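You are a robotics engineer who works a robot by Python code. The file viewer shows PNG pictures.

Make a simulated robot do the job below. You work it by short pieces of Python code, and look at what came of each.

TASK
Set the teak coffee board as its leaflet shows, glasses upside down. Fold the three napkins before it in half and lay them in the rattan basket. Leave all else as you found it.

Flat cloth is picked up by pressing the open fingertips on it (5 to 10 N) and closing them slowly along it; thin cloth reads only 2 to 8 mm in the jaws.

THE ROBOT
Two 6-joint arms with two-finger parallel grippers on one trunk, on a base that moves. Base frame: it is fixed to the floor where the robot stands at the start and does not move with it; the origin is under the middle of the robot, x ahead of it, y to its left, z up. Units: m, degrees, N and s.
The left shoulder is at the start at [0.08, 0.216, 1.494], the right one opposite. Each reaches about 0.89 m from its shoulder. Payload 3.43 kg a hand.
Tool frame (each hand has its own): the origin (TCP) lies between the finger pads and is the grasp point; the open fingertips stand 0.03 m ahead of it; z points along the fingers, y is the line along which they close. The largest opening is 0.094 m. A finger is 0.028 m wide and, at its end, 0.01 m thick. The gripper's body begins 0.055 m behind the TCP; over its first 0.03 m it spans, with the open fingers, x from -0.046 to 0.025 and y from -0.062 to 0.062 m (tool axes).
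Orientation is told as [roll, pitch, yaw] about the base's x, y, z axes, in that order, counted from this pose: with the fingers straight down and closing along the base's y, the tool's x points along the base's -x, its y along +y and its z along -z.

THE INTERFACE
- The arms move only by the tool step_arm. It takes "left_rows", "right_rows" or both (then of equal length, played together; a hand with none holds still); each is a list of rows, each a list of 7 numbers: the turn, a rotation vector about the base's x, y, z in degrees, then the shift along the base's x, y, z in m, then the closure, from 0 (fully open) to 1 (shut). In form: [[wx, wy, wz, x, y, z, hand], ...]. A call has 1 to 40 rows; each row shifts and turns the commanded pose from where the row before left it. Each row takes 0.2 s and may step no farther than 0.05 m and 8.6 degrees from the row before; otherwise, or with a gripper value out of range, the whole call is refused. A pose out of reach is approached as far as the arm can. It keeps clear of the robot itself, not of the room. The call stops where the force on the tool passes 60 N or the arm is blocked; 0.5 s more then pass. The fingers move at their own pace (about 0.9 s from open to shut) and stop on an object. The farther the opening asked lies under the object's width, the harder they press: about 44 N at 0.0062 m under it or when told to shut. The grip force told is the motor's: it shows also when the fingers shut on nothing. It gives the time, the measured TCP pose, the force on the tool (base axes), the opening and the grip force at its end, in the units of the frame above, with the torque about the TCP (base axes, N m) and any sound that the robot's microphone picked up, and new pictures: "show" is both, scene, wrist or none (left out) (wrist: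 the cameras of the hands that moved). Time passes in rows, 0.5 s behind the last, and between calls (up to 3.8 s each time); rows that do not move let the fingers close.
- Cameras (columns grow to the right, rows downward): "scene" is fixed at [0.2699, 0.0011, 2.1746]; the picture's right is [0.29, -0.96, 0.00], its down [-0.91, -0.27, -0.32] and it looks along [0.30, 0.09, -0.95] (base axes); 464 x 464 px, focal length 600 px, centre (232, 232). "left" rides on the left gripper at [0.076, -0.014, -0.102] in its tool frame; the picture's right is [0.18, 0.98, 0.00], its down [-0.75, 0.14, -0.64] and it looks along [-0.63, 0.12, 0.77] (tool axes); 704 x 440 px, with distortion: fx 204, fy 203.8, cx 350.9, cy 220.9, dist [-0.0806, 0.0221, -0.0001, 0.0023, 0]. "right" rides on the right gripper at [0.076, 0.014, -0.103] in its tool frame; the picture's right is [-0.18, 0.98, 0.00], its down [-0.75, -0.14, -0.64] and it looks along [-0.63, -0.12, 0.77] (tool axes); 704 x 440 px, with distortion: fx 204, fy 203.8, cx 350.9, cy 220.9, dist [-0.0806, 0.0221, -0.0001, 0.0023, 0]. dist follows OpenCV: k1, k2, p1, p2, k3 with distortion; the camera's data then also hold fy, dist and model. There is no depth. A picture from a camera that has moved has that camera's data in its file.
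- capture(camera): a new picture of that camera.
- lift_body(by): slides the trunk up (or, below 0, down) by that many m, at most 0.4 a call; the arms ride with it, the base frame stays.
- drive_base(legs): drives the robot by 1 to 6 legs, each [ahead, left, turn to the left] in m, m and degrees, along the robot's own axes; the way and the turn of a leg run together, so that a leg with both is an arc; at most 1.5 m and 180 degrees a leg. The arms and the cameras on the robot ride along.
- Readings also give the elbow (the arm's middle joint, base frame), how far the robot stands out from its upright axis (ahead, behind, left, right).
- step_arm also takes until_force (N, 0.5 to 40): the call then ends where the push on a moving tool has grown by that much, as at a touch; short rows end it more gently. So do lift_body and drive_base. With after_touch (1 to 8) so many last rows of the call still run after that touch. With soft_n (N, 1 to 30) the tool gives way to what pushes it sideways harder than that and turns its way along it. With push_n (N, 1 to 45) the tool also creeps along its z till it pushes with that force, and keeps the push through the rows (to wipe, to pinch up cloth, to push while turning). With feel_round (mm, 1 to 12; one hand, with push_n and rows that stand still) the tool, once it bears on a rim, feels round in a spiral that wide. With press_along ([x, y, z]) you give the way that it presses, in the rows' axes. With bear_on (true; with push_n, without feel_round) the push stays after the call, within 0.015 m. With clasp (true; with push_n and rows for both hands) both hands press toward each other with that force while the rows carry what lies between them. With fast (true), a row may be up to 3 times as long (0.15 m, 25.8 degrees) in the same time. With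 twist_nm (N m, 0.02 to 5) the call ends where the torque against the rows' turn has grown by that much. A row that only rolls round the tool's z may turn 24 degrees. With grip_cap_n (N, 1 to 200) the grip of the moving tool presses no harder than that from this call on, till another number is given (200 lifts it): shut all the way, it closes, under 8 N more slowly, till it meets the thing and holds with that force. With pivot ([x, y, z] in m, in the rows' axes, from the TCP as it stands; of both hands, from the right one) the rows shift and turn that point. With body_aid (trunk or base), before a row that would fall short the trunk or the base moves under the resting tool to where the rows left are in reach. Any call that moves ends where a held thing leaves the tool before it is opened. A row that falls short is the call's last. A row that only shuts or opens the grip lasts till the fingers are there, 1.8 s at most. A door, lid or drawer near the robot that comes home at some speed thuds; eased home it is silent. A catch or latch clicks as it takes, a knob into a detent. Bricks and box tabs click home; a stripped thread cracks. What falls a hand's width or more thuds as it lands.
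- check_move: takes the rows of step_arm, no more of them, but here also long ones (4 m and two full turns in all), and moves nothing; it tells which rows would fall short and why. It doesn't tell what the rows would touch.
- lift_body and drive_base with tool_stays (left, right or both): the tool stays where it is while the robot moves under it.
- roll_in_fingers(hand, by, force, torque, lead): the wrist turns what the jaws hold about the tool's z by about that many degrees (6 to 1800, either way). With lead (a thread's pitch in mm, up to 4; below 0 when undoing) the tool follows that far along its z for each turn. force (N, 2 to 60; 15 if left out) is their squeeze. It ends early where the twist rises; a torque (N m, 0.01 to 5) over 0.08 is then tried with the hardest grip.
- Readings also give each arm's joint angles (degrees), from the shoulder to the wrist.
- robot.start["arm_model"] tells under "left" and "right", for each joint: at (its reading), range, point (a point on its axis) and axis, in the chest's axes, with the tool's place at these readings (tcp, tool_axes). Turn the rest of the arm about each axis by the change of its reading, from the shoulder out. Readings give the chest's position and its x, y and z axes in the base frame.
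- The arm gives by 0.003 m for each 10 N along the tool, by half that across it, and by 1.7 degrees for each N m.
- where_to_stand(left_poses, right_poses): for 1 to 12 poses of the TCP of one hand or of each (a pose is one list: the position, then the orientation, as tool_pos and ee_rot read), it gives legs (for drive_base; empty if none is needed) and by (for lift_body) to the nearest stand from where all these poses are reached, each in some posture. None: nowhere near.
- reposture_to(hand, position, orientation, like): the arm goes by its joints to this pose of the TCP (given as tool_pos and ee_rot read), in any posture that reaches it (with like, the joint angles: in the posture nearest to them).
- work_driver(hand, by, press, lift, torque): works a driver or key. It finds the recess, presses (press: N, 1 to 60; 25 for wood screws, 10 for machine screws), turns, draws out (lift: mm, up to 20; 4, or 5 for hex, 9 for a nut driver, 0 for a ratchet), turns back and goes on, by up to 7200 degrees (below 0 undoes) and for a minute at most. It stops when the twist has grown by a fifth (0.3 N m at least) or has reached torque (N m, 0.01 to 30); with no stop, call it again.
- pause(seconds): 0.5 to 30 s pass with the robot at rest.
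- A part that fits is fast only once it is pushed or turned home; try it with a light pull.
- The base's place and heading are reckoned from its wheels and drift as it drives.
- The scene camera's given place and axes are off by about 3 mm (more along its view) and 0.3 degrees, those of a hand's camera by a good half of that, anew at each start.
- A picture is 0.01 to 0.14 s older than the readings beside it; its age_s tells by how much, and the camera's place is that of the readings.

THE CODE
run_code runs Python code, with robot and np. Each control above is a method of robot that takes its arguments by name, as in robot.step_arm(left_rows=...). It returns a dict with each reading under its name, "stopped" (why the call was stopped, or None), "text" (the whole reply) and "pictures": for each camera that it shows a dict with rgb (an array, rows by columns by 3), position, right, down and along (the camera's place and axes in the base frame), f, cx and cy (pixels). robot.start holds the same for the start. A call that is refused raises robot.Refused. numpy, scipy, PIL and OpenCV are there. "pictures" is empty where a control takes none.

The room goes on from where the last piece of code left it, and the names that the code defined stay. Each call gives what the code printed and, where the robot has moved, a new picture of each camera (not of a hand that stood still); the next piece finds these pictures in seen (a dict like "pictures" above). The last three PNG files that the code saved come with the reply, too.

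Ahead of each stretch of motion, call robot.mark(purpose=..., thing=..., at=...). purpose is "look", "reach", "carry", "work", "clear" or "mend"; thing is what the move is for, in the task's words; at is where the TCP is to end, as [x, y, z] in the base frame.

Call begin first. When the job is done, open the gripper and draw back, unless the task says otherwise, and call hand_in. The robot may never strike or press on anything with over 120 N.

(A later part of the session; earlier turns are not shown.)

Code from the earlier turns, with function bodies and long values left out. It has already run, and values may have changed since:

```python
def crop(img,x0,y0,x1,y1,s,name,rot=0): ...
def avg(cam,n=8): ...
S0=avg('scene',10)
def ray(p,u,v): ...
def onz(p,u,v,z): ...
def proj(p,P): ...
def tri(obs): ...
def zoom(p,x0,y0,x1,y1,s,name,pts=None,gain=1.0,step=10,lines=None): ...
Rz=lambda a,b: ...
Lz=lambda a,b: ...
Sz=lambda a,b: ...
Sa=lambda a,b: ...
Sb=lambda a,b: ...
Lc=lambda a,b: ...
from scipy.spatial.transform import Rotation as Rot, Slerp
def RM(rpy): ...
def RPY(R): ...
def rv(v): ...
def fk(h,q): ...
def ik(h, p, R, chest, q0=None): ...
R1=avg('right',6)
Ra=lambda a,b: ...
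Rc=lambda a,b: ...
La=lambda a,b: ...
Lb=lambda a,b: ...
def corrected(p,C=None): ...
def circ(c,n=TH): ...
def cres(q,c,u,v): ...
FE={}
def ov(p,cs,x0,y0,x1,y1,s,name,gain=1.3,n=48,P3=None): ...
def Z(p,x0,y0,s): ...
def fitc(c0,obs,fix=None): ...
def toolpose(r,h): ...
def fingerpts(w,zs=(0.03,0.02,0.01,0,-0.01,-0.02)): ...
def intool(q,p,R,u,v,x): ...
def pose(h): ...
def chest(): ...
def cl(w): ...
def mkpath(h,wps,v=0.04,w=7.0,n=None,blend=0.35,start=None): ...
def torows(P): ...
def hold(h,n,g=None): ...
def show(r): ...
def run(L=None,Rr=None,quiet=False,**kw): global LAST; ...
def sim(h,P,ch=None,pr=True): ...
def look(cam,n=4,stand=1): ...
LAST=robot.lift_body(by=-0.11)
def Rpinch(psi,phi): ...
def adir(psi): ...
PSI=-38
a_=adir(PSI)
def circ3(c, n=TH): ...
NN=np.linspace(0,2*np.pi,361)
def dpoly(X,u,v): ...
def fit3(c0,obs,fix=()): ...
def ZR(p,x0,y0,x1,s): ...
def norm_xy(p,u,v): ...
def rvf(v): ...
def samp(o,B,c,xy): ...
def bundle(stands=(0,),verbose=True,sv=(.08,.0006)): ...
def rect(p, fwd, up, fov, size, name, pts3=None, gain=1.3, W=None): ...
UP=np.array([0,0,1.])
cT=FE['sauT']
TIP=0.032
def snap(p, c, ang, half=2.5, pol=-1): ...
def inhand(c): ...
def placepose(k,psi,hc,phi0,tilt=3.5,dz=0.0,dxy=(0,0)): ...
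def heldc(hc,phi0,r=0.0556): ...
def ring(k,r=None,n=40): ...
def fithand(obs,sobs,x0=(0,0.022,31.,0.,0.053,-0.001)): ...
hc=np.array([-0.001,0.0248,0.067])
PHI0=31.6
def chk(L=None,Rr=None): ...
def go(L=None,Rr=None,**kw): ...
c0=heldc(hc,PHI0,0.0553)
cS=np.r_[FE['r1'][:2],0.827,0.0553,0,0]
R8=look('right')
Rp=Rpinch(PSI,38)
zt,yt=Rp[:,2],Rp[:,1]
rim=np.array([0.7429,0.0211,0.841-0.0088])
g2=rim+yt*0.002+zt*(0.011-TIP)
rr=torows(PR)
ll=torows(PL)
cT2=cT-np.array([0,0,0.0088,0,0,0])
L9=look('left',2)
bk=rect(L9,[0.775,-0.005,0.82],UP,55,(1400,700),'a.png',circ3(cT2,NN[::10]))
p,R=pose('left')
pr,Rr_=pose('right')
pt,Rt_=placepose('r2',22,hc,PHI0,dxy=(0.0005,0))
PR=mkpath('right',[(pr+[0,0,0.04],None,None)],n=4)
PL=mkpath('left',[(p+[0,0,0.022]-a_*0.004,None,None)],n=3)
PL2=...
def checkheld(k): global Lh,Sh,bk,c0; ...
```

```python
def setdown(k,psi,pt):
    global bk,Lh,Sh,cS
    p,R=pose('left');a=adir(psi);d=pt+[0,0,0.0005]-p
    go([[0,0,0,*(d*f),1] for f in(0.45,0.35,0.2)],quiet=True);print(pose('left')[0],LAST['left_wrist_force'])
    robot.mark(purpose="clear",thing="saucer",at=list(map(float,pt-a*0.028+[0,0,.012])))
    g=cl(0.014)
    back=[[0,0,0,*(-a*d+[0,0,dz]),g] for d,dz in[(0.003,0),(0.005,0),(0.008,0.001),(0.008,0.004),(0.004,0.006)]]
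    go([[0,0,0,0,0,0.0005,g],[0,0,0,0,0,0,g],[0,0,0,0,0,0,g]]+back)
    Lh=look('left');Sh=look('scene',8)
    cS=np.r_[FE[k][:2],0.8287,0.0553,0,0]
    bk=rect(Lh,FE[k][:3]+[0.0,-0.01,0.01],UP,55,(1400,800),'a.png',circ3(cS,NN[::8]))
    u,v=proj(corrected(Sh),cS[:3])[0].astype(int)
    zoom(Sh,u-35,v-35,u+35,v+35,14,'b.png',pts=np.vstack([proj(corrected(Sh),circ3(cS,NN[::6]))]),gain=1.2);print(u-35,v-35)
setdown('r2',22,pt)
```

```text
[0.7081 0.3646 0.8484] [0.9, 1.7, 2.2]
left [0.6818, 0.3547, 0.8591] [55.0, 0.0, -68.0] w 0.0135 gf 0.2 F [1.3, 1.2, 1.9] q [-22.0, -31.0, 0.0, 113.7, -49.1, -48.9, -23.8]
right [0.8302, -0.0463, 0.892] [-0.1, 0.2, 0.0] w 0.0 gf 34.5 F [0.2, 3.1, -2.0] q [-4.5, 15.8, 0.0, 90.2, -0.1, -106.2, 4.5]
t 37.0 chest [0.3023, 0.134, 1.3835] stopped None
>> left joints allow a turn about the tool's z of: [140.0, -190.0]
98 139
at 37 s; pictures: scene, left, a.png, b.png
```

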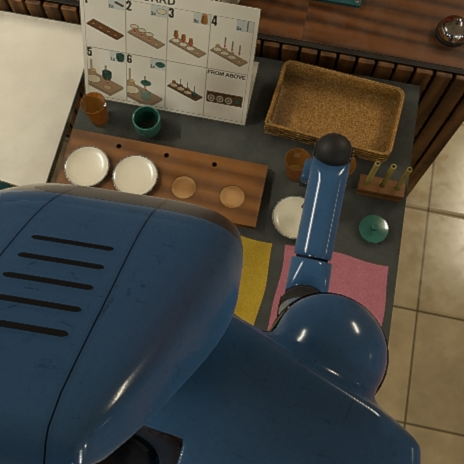

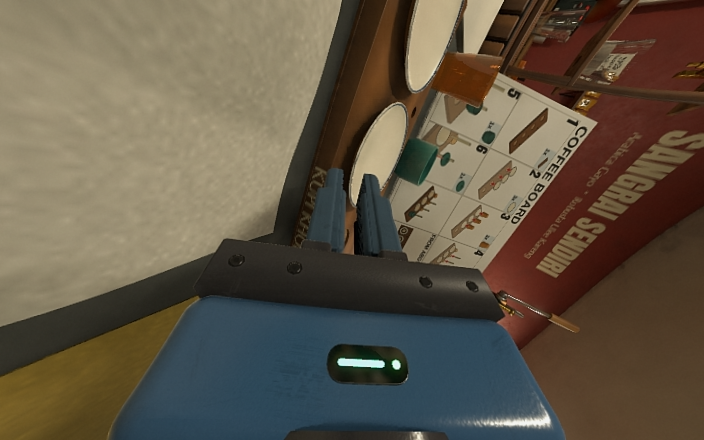

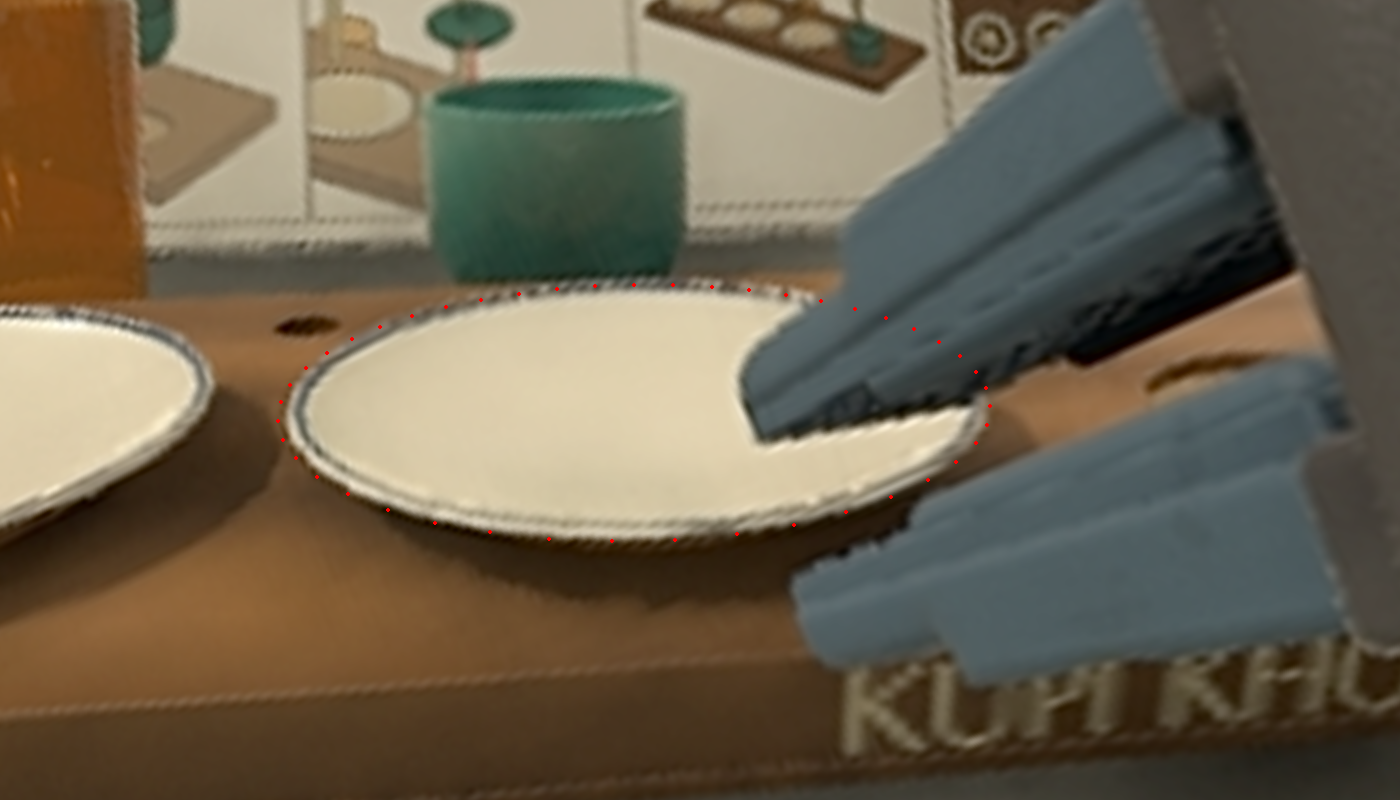

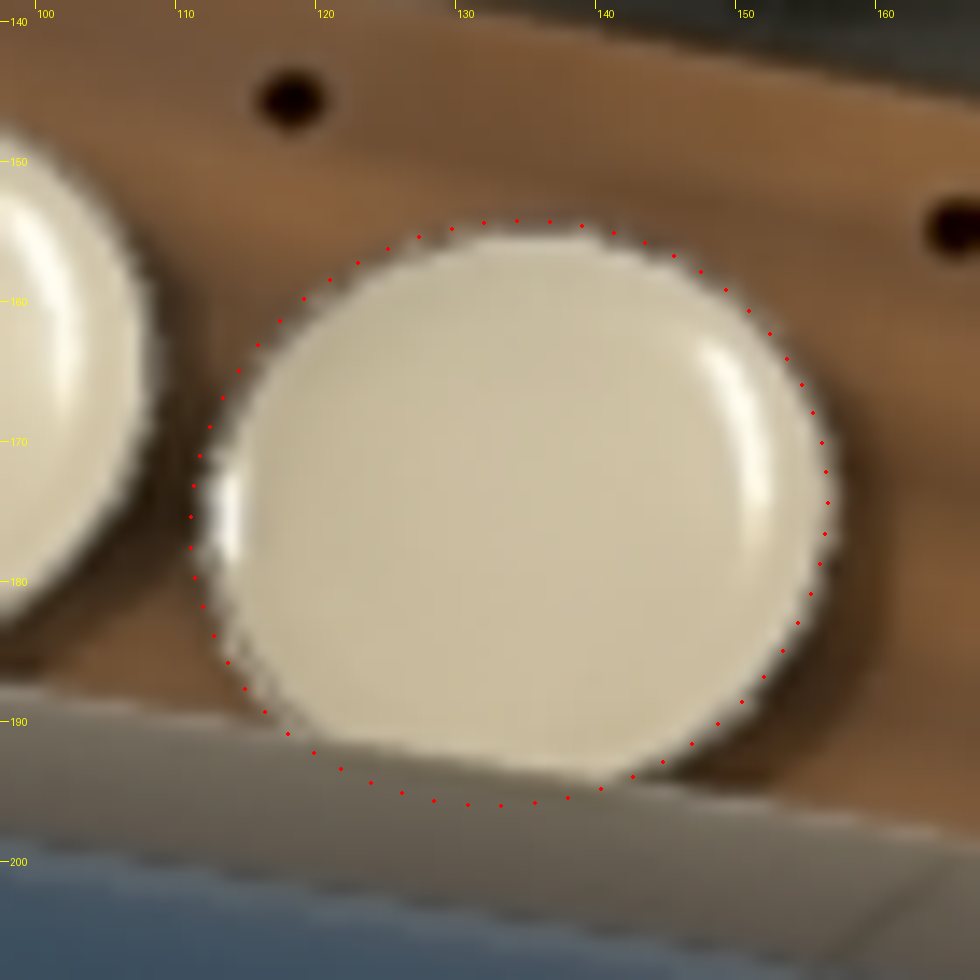

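```python
R10=look('right')
cs=np.r_[FE['sau3'][:3],0.0553,0,0]
c3,e=fit3(cs,snap(R10,cs,np.radians(np.r_[0:360:15]),half=1.5),fix=(2,4,5));print(c3,e)
zoom(R10,300,0,480,180,5,'b.png',pts=proj(corrected(R10),circ3(cs,NN[::8])))
```

```text
[ 0.7865 -0.0123  0.8108  0.0555  0.      0.    ] [ 0.1 -0.1 -0.1 -0.1 -0.1  0.2  0.  -0.1  0.3 -0.3 -0.2  0.1 -0.1 -0.1  0.3 -0.1 -0.   0.2  0.  -0.1 -0. ]
at 37 s; pictures: b.png
```

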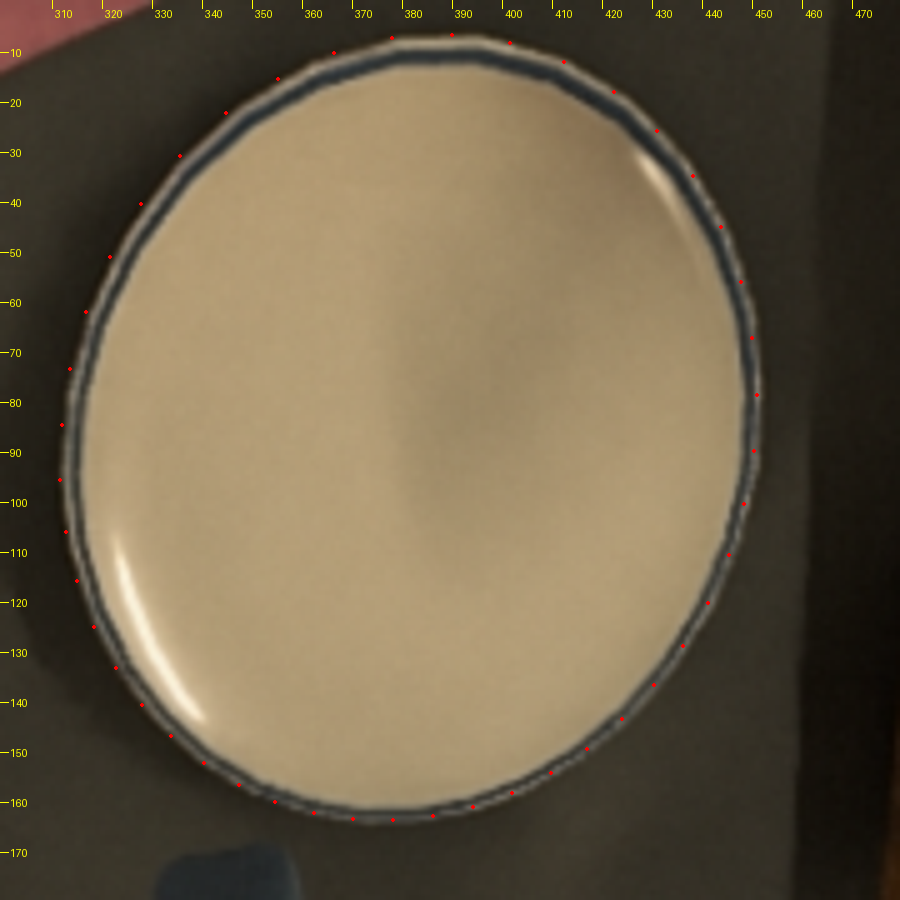

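```python
g3=g2+[0,0,-0.0094]
p,R=pose('left')
PL=mkpath('left',[(p+[0.005,-0.04,0.02],None,None),(g3-zt*0.065+[0,0.02,0.005],Rp,cl(.017)),(g3-zt*0.025,Rp,cl(.017))],v=0.04)
PL2=mkpath('left',[(g3,Rp,None)],v=0.009,start=PL[-1])
PR=mkpath('right',[([0.8307,-0.046,0.856],None,1),([0.8307,-0.046,0.8428],None,1)],v=0.008)
rr=torows(PR);ll=torows(PL)
robot.mark(purpose="reach",thing="third saucer",at=list(map(float,g3)))
go(ll+torows(PL2),hold('right',max(0,len(ll)-len(rr)-1))+rr);print(g3)
L11=look('left',2)
bk=rect(L11,[0.775,-0.005,0.812],UP,55,(1400,700),'a.png',circ3(cT2-[0,0,.0094,0,0,0],NN[::10]))
```

```text
left [0.7309, 0.0303, 0.8377] [51.9, -0.1, -127.9] w 0.0165 gf 0.0 F [0.4, -2.0, 1.8] q [-44.9, -6.3, 0.0, 93.0, -9.4, -35.4, -77.9]
right [0.8306, -0.0458, 0.8431] [-0.1, 0.2, 0.0] w 0.0 gf 33.7 F [-0.7, 2.2, -0.8] q [-4.6, 15.2, 0.0, 82.3, -0.1, -97.7, 4.6]
t 40.9 chest [0.3025, 0.134, 1.3836] stopped None
>> left joints allow a turn about the tool's z of: [90.0, -250.0]
>> right joints allow a turn about the tool's z of: [160.0, -170.0]
[0.7308 0.0305 0.8373]
at 41 s; pictures: scene, right, left, a.png
```

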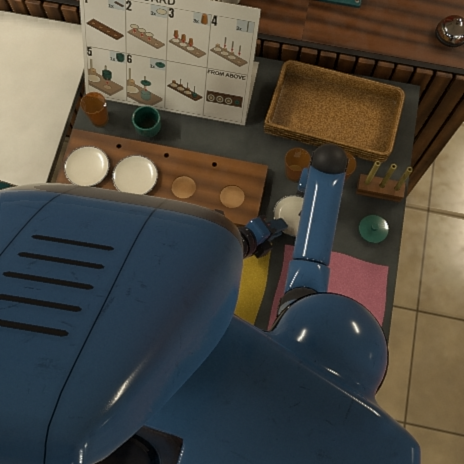

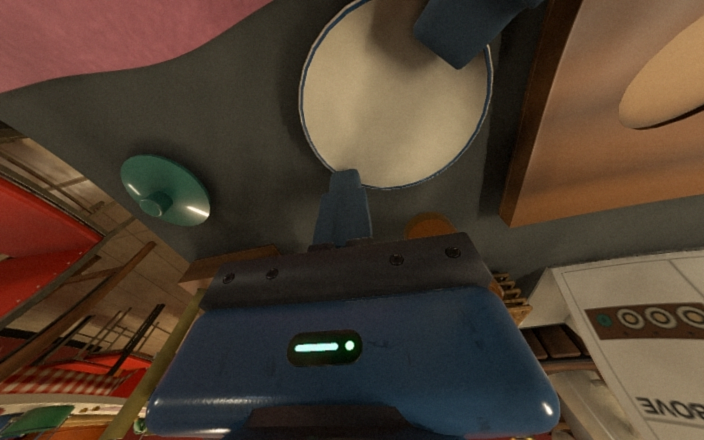

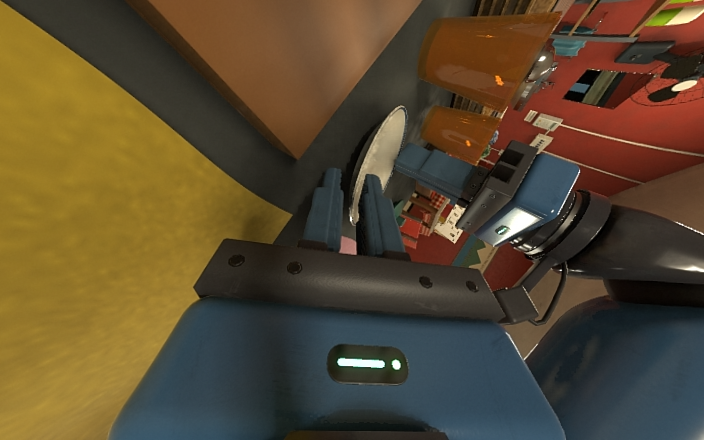

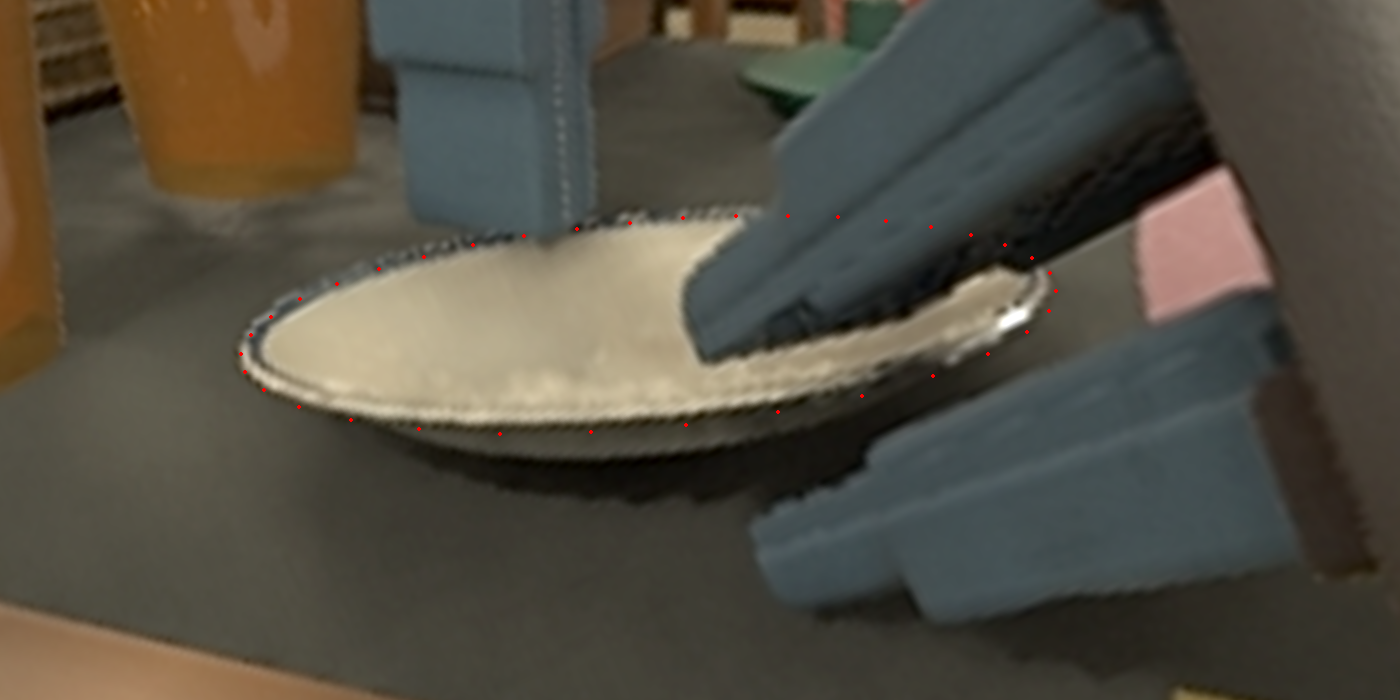

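```python
run(hold('left',1,1.0),quiet=True);print(LAST['left_width'])
p,R=pose('left');pr,Rr_=pose('right')
pt,Rt_=placepose('r3',-15,hc,PHI0,dxy=(0.0007,0.0004))
RD=RM([0,0,0])
gB=FE['gB'][:3]
PR=mkpath('right',[(pr+[0,0,0.06],None,1),([0.865,-0.02,0.935],RD,0.6),(gB+[0,0,0.052],RD,cl(.085))],v=0.02)
PL=mkpath('left',[(p+[0,0,0.024]-a_*0.004,None,None)],n=3)
PL2=mkpath('left',[(p+[0,0,0.045]-a_*0.035,None,None),(pt+[0,-0.03,0.032],Rt_,None),(pt+[0,0,0.012],Rt_,None)],v=0.03,w=6,start=PL[-1])
sim('left',PL+PL2[1:]);sim('right',PR)
robot.mark(purpose="carry",thing="third saucer",at=list(map(float,pt)))
go(hold('left',1)+torows(PL)+torows(PL2),torows(PR))
checkheld('r3')
```

```text
0.0026
left 14 rows; err 0.0 elbow z 1.019 max dq 9 end q [  -6.  -28.  112.   14.  -30. -107.] min [ -45.  -28.   93.  -10.  -42. -107.] max [ -6.  -6. 115.  14. -30. -77.]
right 10 rows; err 0.0 elbow z 1.044 max dq 4 end q [ -11.   30.   74.   -0. -104.   11.] min [ -11.   15.   74.   -0. -110.    4.] max [ -5.  30.  90.   0. -98.  11.]
left [0.717, 0.2866, 0.8587] [54.7, 0.3, -105.0] w 0.0026 gf 43.6 F [1.0, 0.5, 1.5] q [-6.7, -28.1, 0.0, 112.2, 13.3, -30.4, -106.5]
right [0.9045, 0.018, 0.9264] [-0.1, -0.1, 0.0] w 0.0848 gf 0.0 F [0.2, 1.2, -3.2] q [-10.8, 30.2, 0.0, 74.2, -0.1, -104.2, 10.8]
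t 45.1 chest [0.3027, 0.1341, 1.3836] stopped None
>> left joints allow a turn about the tool's z of: [60.0, -280.0]
>> right joints allow a turn about the tool's z of: [160.0, -180.0]
147 146 [0.7834 0.2679 0.8402 0.0553 1.247  3.4964] [0.7818 0.2679 0.8155 0.0301]
at 45 s; pictures: scene, right, left, a.png, b.png
```

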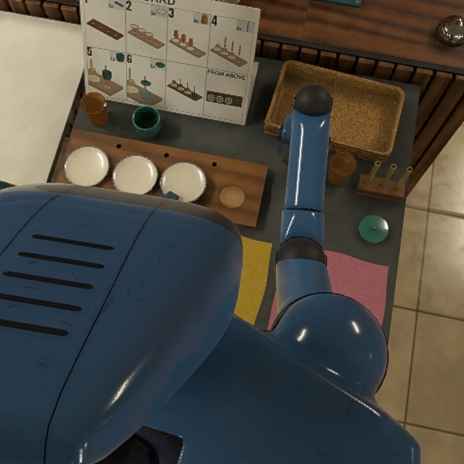

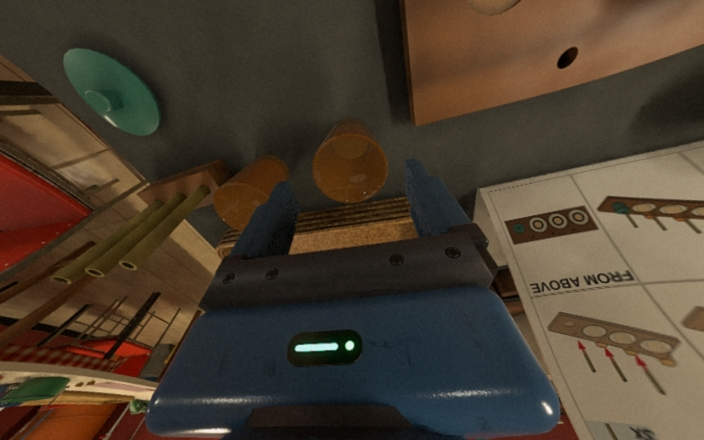

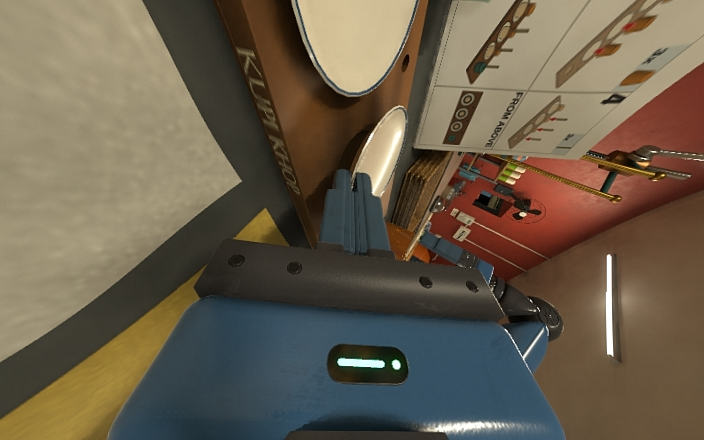

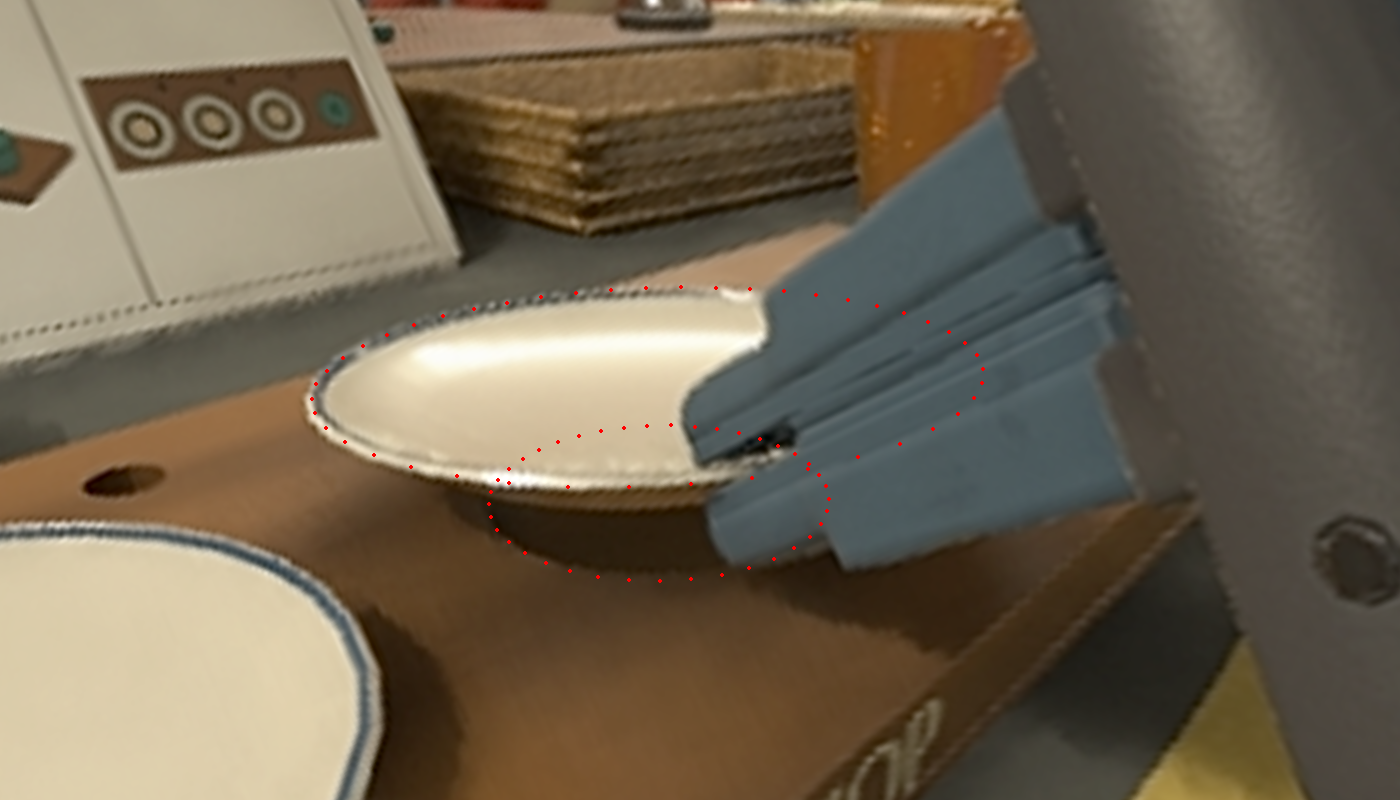

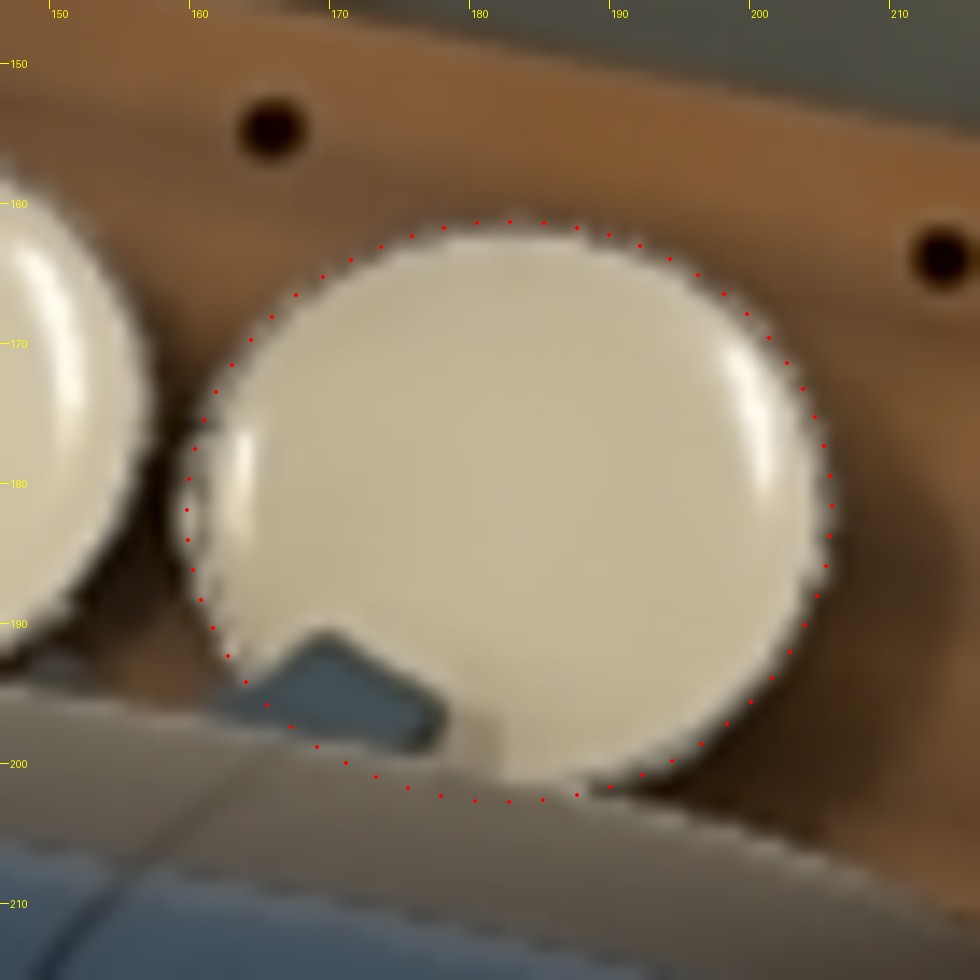

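```python
R12=look('right')
pt,Rt_=placepose('r3',-15,hc,PHI0,dxy=(0.0001,-0.0005))
setdown('r3',-15,pt)
ov(R12,[FE['gB'],FE['gC'],np.r_[FE['gB'][:2],0.7965,0.0235],FE['lid']]+[np.r_[FE[k],.006] for k in('s1','s2','s3','h3')],40,30,600,300,2.6,'c.png',n=20)
```

```text
[0.7165 0.2863 0.8482] [0.8, -0.6, 0.7]
left [0.6894, 0.2933, 0.8596] [55.1, 0.3, -105.0] w 0.0135 gf 0.2 F [1.9, -1.4, 2.2] q [-5.3, -32.6, 0.0, 114.5, 16.6, -28.2, -110.5]
right [0.9043, 0.0179, 0.9266] [-0.1, -0.1, 0.0] w 0.0848 gf 0.1 F [0.2, 0.8, -3.3] q [-10.8, 30.2, 0.0, 74.2, -0.1, -104.2, 10.8]
t 48.5 chest [0.3023, 0.134, 1.3835] stopped None
>> left joints allow a turn about the tool's z of: [60.0, -280.0]
148 149
at 49 s; pictures: scene, left, a.png, b.png, c.png
```

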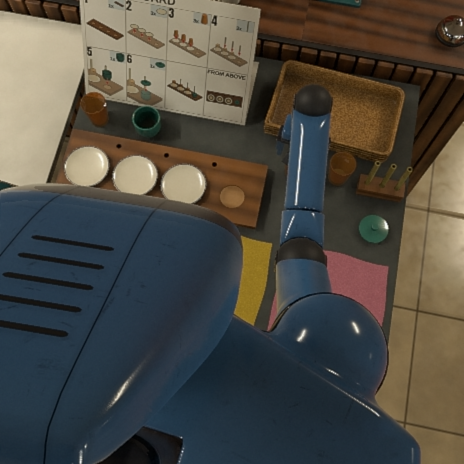

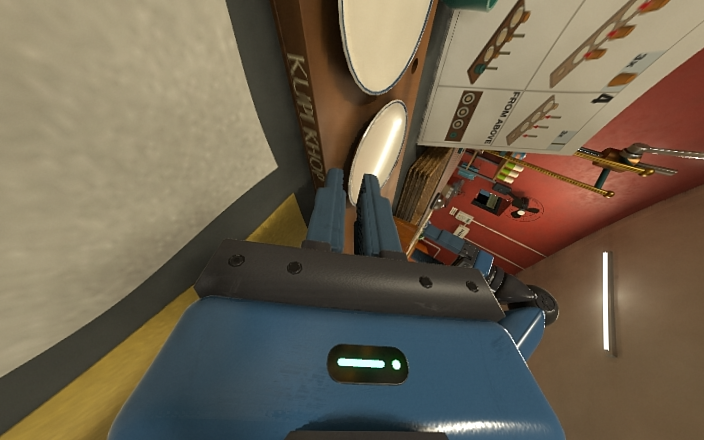

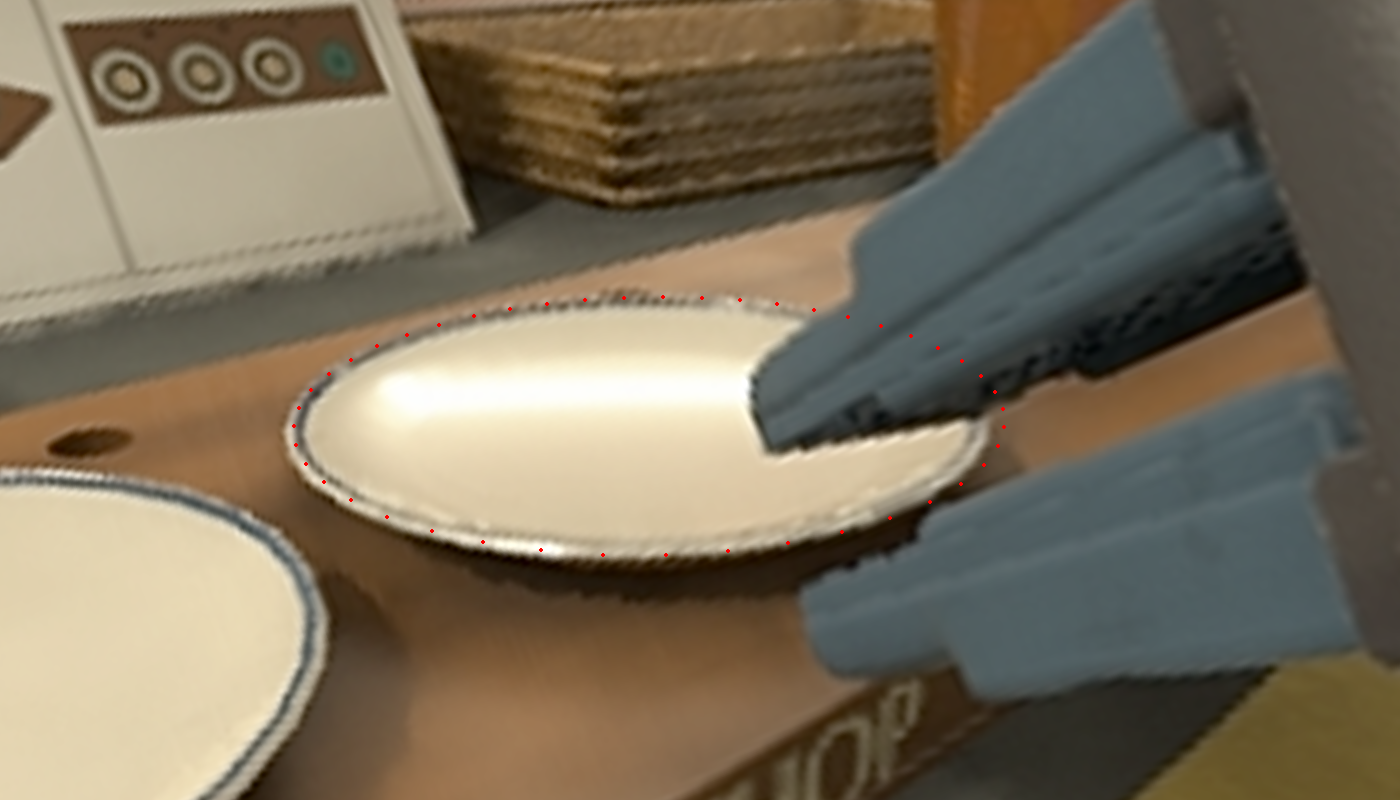

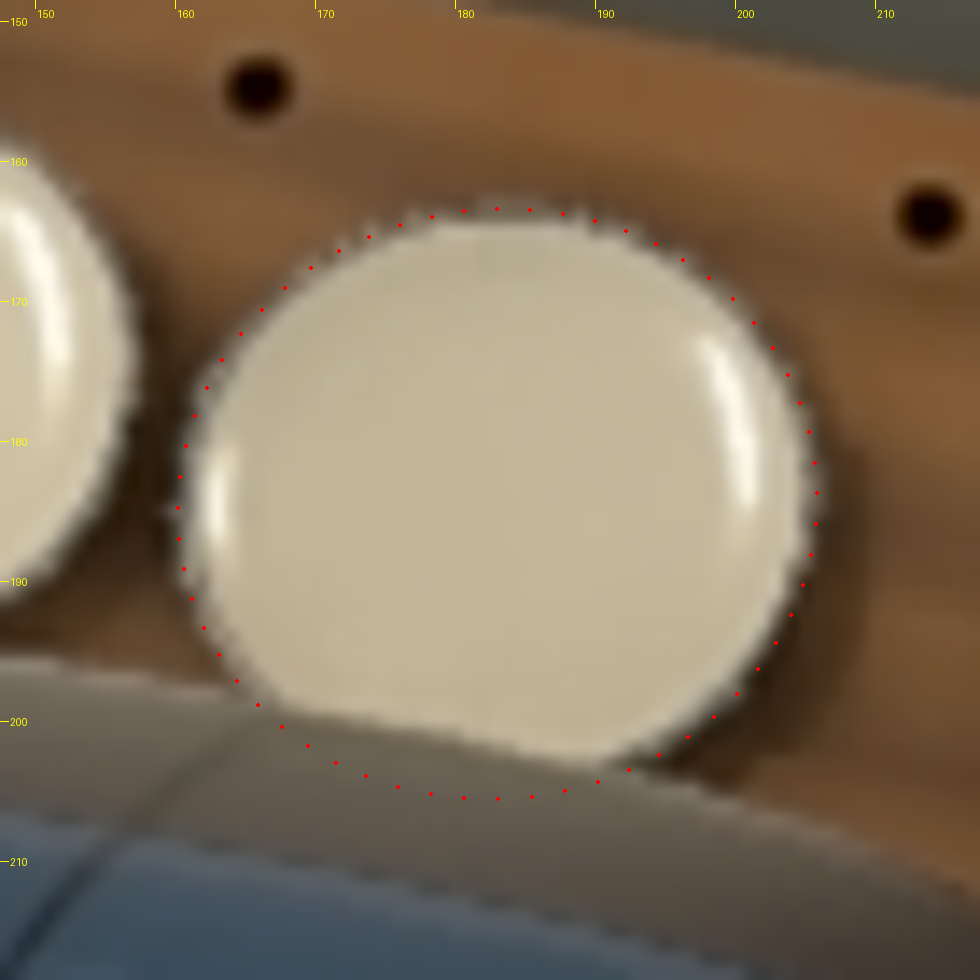

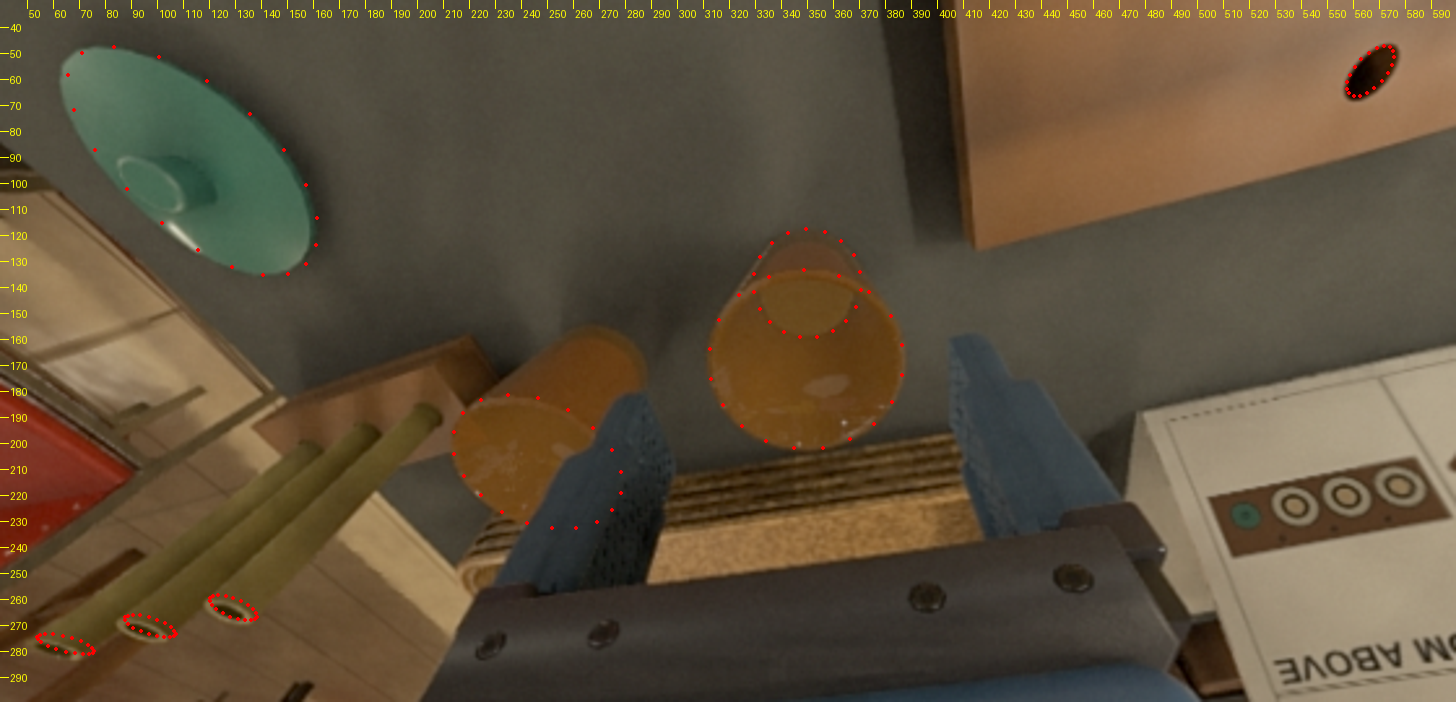

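```python
o=[bk(*x) for x in[(286,432),(315,380),(420,328),(540,302),(660,295),(790,307),(992,425),(950,485),(850,527),(720,554),(600,558),(470,543),(360,511),(303,472)]]
z_=Z(Sh,148,149,14)
os_=[z_(*x) for x in[(490,203),(370,232),(260,305),(190,410),(173,510),(195,605),(250,690),(690,735),(770,645),(817,500),(790,385),(710,283),(600,220)]]
print(fit3(cS,o+os_,fix=(3,)));print(fit3(cS,o+os_));print(FE['r3'])
def Rax(z,y):
    z=np.array(z,float);z/=np.linalg.norm(z);y=np.array(y,float);y-=z*(y@z);y/=np.linalg.norm(y);return np.array([np.cross(y,z),y,z]).T
RHr=RM([90,0,0]);RHl=RM([-90,0,0]);print(RHr,RHl)
GH=0.0795
H=np.array([0.79,0.10,1.0])   # right TCP at handover
Hl=H+[0,0.004+GH-0.036+0.032,0]
for h,p_,R_ in(('right',H,RHr),('left',Hl,RHl),('left',Hl+[0,.05,0],RHl),('right',H-[0,.05,0],RHr)): print(h,*ik(h,p_,R_,chest(),[0,10,0,100,90,-90,20]))
```

```text
(array([ 0.7828,  0.2687,  0.8286,  0.0553, -0.2153, -0.1867]), array([-0.1, -0. , -0. ,  0.2,  0.2, -0.1, -0.5, -0.1, -0.3,  0.2,  0.2, -0.1, -0. , -0. , -0. , -0.2, -0.1,  0.1,  0.2, -0. , -0.2,  0.5,  0.1,
        0.2, -0.2, -0.5, -0.2]))
(array([ 0.7828,  0.2688,  0.8286,  0.0551, -0.2233, -0.2837]), array([ 0. , -0. , -0. ,  0.2,  0.2, -0.1, -0.3, -0. , -0.3,  0.2,  0.1, -0.1,  0. ,  0.1,  0. , -0.2, -0.1,  0.2,  0.2, -0. , -0.1,  0.6,  0.2,
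        0.3, -0.1, -0.4, -0.2]))
[0.7818 0.2679 0.8155 0.0301]
[[-1.  0.  0.]
 [ 0.  0.  1.]
 [ 0.  1. -0.]] [[-1.  0.  0.]
 [ 0.  0. -1.]
 [ 0. -1. -0.]]
right [  3.321    8.5152   0.      82.5741  90.0575 -93.2867   1.1044] 7.056089182236106e-12 [ 0.4723 -0.0867  1.0308]
left [  4.8383   8.7004   0.      82.3742  90.0881 -94.8687   1.0895] 2.8457051837102794e-11 [0.473  0.3574 1.0311]
left [  11.7015    9.9134    0.       80.798    90.1441 -101.7319    0.7375] 1.6978335947751688e-10 [0.4787 0.3698 1.0331]
right [  10.2392    9.4992    0.       81.3014   90.1397 -100.2045    0.8268] 1.5181736438366364e-10 [ 0.477  -0.0986  1.0324]
at 49 s; pictures: none, as the robot has not moved
```

```python
def boxpts(x,y,z,n=(3,3,3)): return np.array([[a,b,c] for a in np.linspace(*x,n[0]) for b in np.linspace(*y,n[1]) for c in np.linspace(*z,n[2])])
def handpts(h,w):
    s=-1 if h=='left' else 1
    P=[boxpts((-.014,.014),(k*w/2,k*(w/2+.01)),(0,.033),(2,2,3)) for k in(1,-1)]+[boxpts((-.018,.018),(k*w/2,k*(w/2+.016)),(-.055,0),(2,2,3)) for k in(1,-1)]
    hw=max(.047,w/2+.016)
    P+=[boxpts((-.046,.025),(-hw,hw),(-.085,-.055),(4,5,2)),boxpts((-.046,.028),(-.046,.046),(-.13,-.085),(3,3,2)),boxpts((.055,.1),(s*.014-.025,s*.014+.025),(-.135,-.088))]
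    a=np.linspace(0,2*np.pi,9)[:-1]
    P+=[np.c_[.047*np.cos(a),.047*np.sin(a),0*a+z] for z in(-.16,-.205,-.24)]
    return np.vstack(P)
OB={}
def cylO(c,r,z1): return lambda X:np.hypot(np.maximum(np.hypot(X[:,0]-c[0],X[:,1]-c[1])-r,0),np.maximum(X[:,2]-z1,0))
def boxO(c,half,ang,z1):
    Q=rv([0,0,ang])[:2,:2]
    return lambda X:np.hypot(np.linalg.norm(np.maximum(np.abs((X[:,:2]-c)@Q)-half,0),axis=1),np.maximum(X[:,2]-z1,0))
ANG=4.8
OB['table']=boxO([0.82,0.165],[.39,.43],ANG,0.7965)
OB['board']=boxO([0.7925,0.328],[.082,.25],ANG,0.8154)
for k in('r1','r2','r3'): OB['s'+k]=cylO(FE[k],.056,.829)
for k in('gA','gB','gC'): OB[k]=cylO(FE[k].copy(),.031,.876)
OB['bowl']=cylO(FE['bowl'].copy(),.035,.852);OB['lid']=cylO(FE['lid'].copy(),.036,.826)
for k in('s1','s2','s3'): OB[k]=cylO(FE[k].copy(),.006,.94)
OB['block']=boxO([0.917,-0.195],[.019,.057],ANG,0.83)
OB['basket']=boxO([1.09,-0.026],[.108,.163],1.5,0.85)
qs=corrected(S0);lb=onz(qs,245,124,.7965);lt,_=tri([(qs,260.5,8),(corrected(R1),565.5,381.5)]);print(lb,lt,_)
lw=np.array([-np.sin(np.radians(ANG+.5)),np.cos(np.radians(ANG+.5)),0]);lu=(lt-lb)/np.linalg.norm(lt-lb);ln=np.cross(lw,lu);LH=np.linalg.norm(lt-lb)
def leaf(X):
    d=X-lb;a=d@lw;b=d@lu;c=d@ln
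    return np.sqrt(np.maximum(np.maximum(-a,a-.42),0)**2+np.maximum(b-LH,0)**2+np.minimum(c,0)**2)
OB['leaflet']=leaf
def clear(h,P,held=None,skip=(),lim=0.03,other=None):
    m={};q=np.array(LAST[h+'_joint angles']);ch=chest()
    for i,(p,R,g) in enumerate(P):
        X=handpts(h,.094*(1-g) if held is None else held[0])@R.T+p
        q,e,el=ik(h,p,R,ch,q);wr=p-R[:,2]*.205
        A=np.linspace(el,wr,6)
        for k,f in OB.items():
            if k in skip: continue
            d=min(f(X).min(),f(A).min()-.05)
            if held is not None and i>1: d=min(d,f(held[1]@R.T+p).min())
            if d<m.get(k,(9,))[0]: m[k]=(round(float(d),3),i)
    print(h,{k:v for k,v in m.items() if v[0]<lim})
def cylpts(r0,r1,z0,z1):
    a=np.linspace(0,2*np.pi,13)[:-1];return np.vstack([np.c_[r*np.cos(a),r*np.sin(a),0*a+z] for r,z in((r0,z0),((r0+r1)/2,(z0+z1)/2),(r1,z1))])
GA_HELD=(0.061,cylpts(.031,.0235,.002,.002+GH));GB_HELD=(0.054,cylpts(.0235,.031,-.004,-.004+GH))
def mix(A,B,f): return Slerp([0,1],Rot.from_matrix([A,B]))(f).as_matrix()
H=np.array([0.79,0.10,1.0]);Hl=H+[0,0.002+GH+0.004,0]
p,R=pose('left')
PL=mkpath('left',[(p+[0,0.0,0.07],mix(R,RHl,.18),cl(.03)),(Hl+[0,0.075,0],RHl,cl(.08))],v=0.04,w=7.5)
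gp=gB+[0,0,0.002]
PR1=mkpath('right',[(gp,RD,None)],v=0.018)
PR2=mkpath('right',[(gp+[-0.005,0,0.06],RD,1),(H,RHr,1)],v=0.03,w=7,start=(gp,RD,1))
sim('left',PL);clear('left',PL);sim('right',PR1+PR2);clear('right',PR1,skip=['gB']);clear('right',PR2,GA_HELD,skip=['gB'])
ll=torows(PL);rr=torows(PR1)+hold('right',5,1)+torows(PR2);print(len(ll),len(rr));chk(ll,rr)
```

```text
[0.999  0.1734 0.7965] [1.1469 0.1876 1.061 ] [0.0004, 0.0004]
left 23 rows; err 0.0 elbow z 1.019 max dq 11 end q [  16.   11.   79.   90. -106.    0.] min [  -5.  -33.   79.   17. -112. -111.] max [ 16.  11. 130.  90. -28.   0.]
left {'board': (0.012, 0), 'sr3': (0.019, 0)}
right 23 rows; err 0.0 elbow z 1.031 max dq 7 end q [  3.   9.  83.  90. -93.   1.] min [ -11.    9.   66.   -0. -107.    1.] max [  4.  30.  90.  90. -93.  13.]
right {'gC': (0.016, 5)}
right {'gC': (0.028, 0)}
23 27
at 49 s; pictures: scene
```

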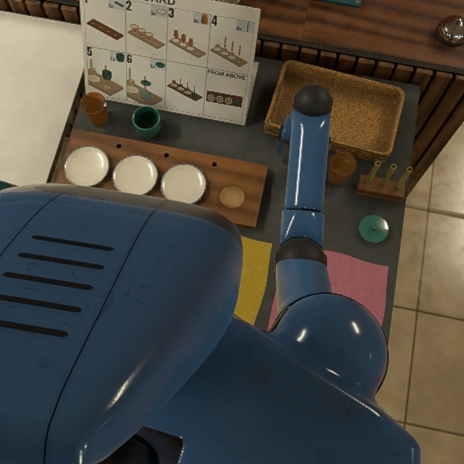

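```python
robot.mark(purpose="reach",thing="first glass",at=list(map(float,gp)))
go(None,torows(PR1)+hold('right',1,1),grip_cap_n=20)
assert 0.05<LAST['right_width']<0.068
PR2=mkpath('right',[(gp+[-0.005,0,0.06],RD,1),(H,RHr,1)],v=0.03,w=7,n=len(ll))
robot.mark(purpose="carry",thing="first glass",at=list(map(float,H)))
go(ll,torows(PR2),grip_cap_n=20)
def glasspts(h,z0,z1,r0,r1):
    p,R=pose(h);a=np.linspace(0,2*np.pi,25)
    return np.vstack([np.c_[r*np.cos(a),r*np.sin(a),0*a+z] for r,z in((r0,z0),(r1,z1))])@R.T+p
La_=look('left',2);Ra_=look('right',2)
G=glasspts('right',.002,.002+GH,.0306,.0235)
bk=rect(La_,G.mean(0),UP,50,(1000,700),'a.png',G);bk2=rect(Ra_,G.mean(0),UP,70,(1000,700),'b.png',G)
```

```text
left [0.6895, 0.2932, 0.8593] [55.1, 0.2, -105.0] w 0.0135 gf 0.1 F [1.9, -1.2, 2.0] q [-5.4, -32.5, 0.0, 114.4, 16.6, -28.2, -110.5]
right [0.9041, 0.0179, 0.8783] [-0.1, 0.0, -0.1] w 0.0617 gf 16.5 F [0.0, 0.7, -1.5] q [-10.8, 29.7, 0.0, 66.3, -0.1, -96.0, 10.9]
t 51.7 chest [0.3023, 0.1341, 1.3836] stopped None
>> right joints allow a turn about the tool's z of: [160.0, -180.0]
left [0.7899, 0.2603, 0.9993] [-90.3, 0.0, 0.0] w 0.0795 gf 0.2 F [1.0, -4.0, 0.9] q [15.8, 11.1, 0.0, 79.0, 90.4, -105.8, 0.2]
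right [0.7898, 0.0995, 0.9985] [90.3, -0.1, -0.3] w 0.0617 gf 17.1 F [-0.4, 7.9, -5.8] q [3.4, 8.3, 0.0, 82.5, 90.3, -93.1, 0.7]
t 56.9 chest [0.3026, 0.134, 1.3836] stopped None
>> left joints allow a turn about the tool's z of: [170.0, -170.0]
>> right joints allow a turn about the tool's z of: [170.0, -170.0]
at 57 s; pictures: scene, right, left, a.png, b.png
```

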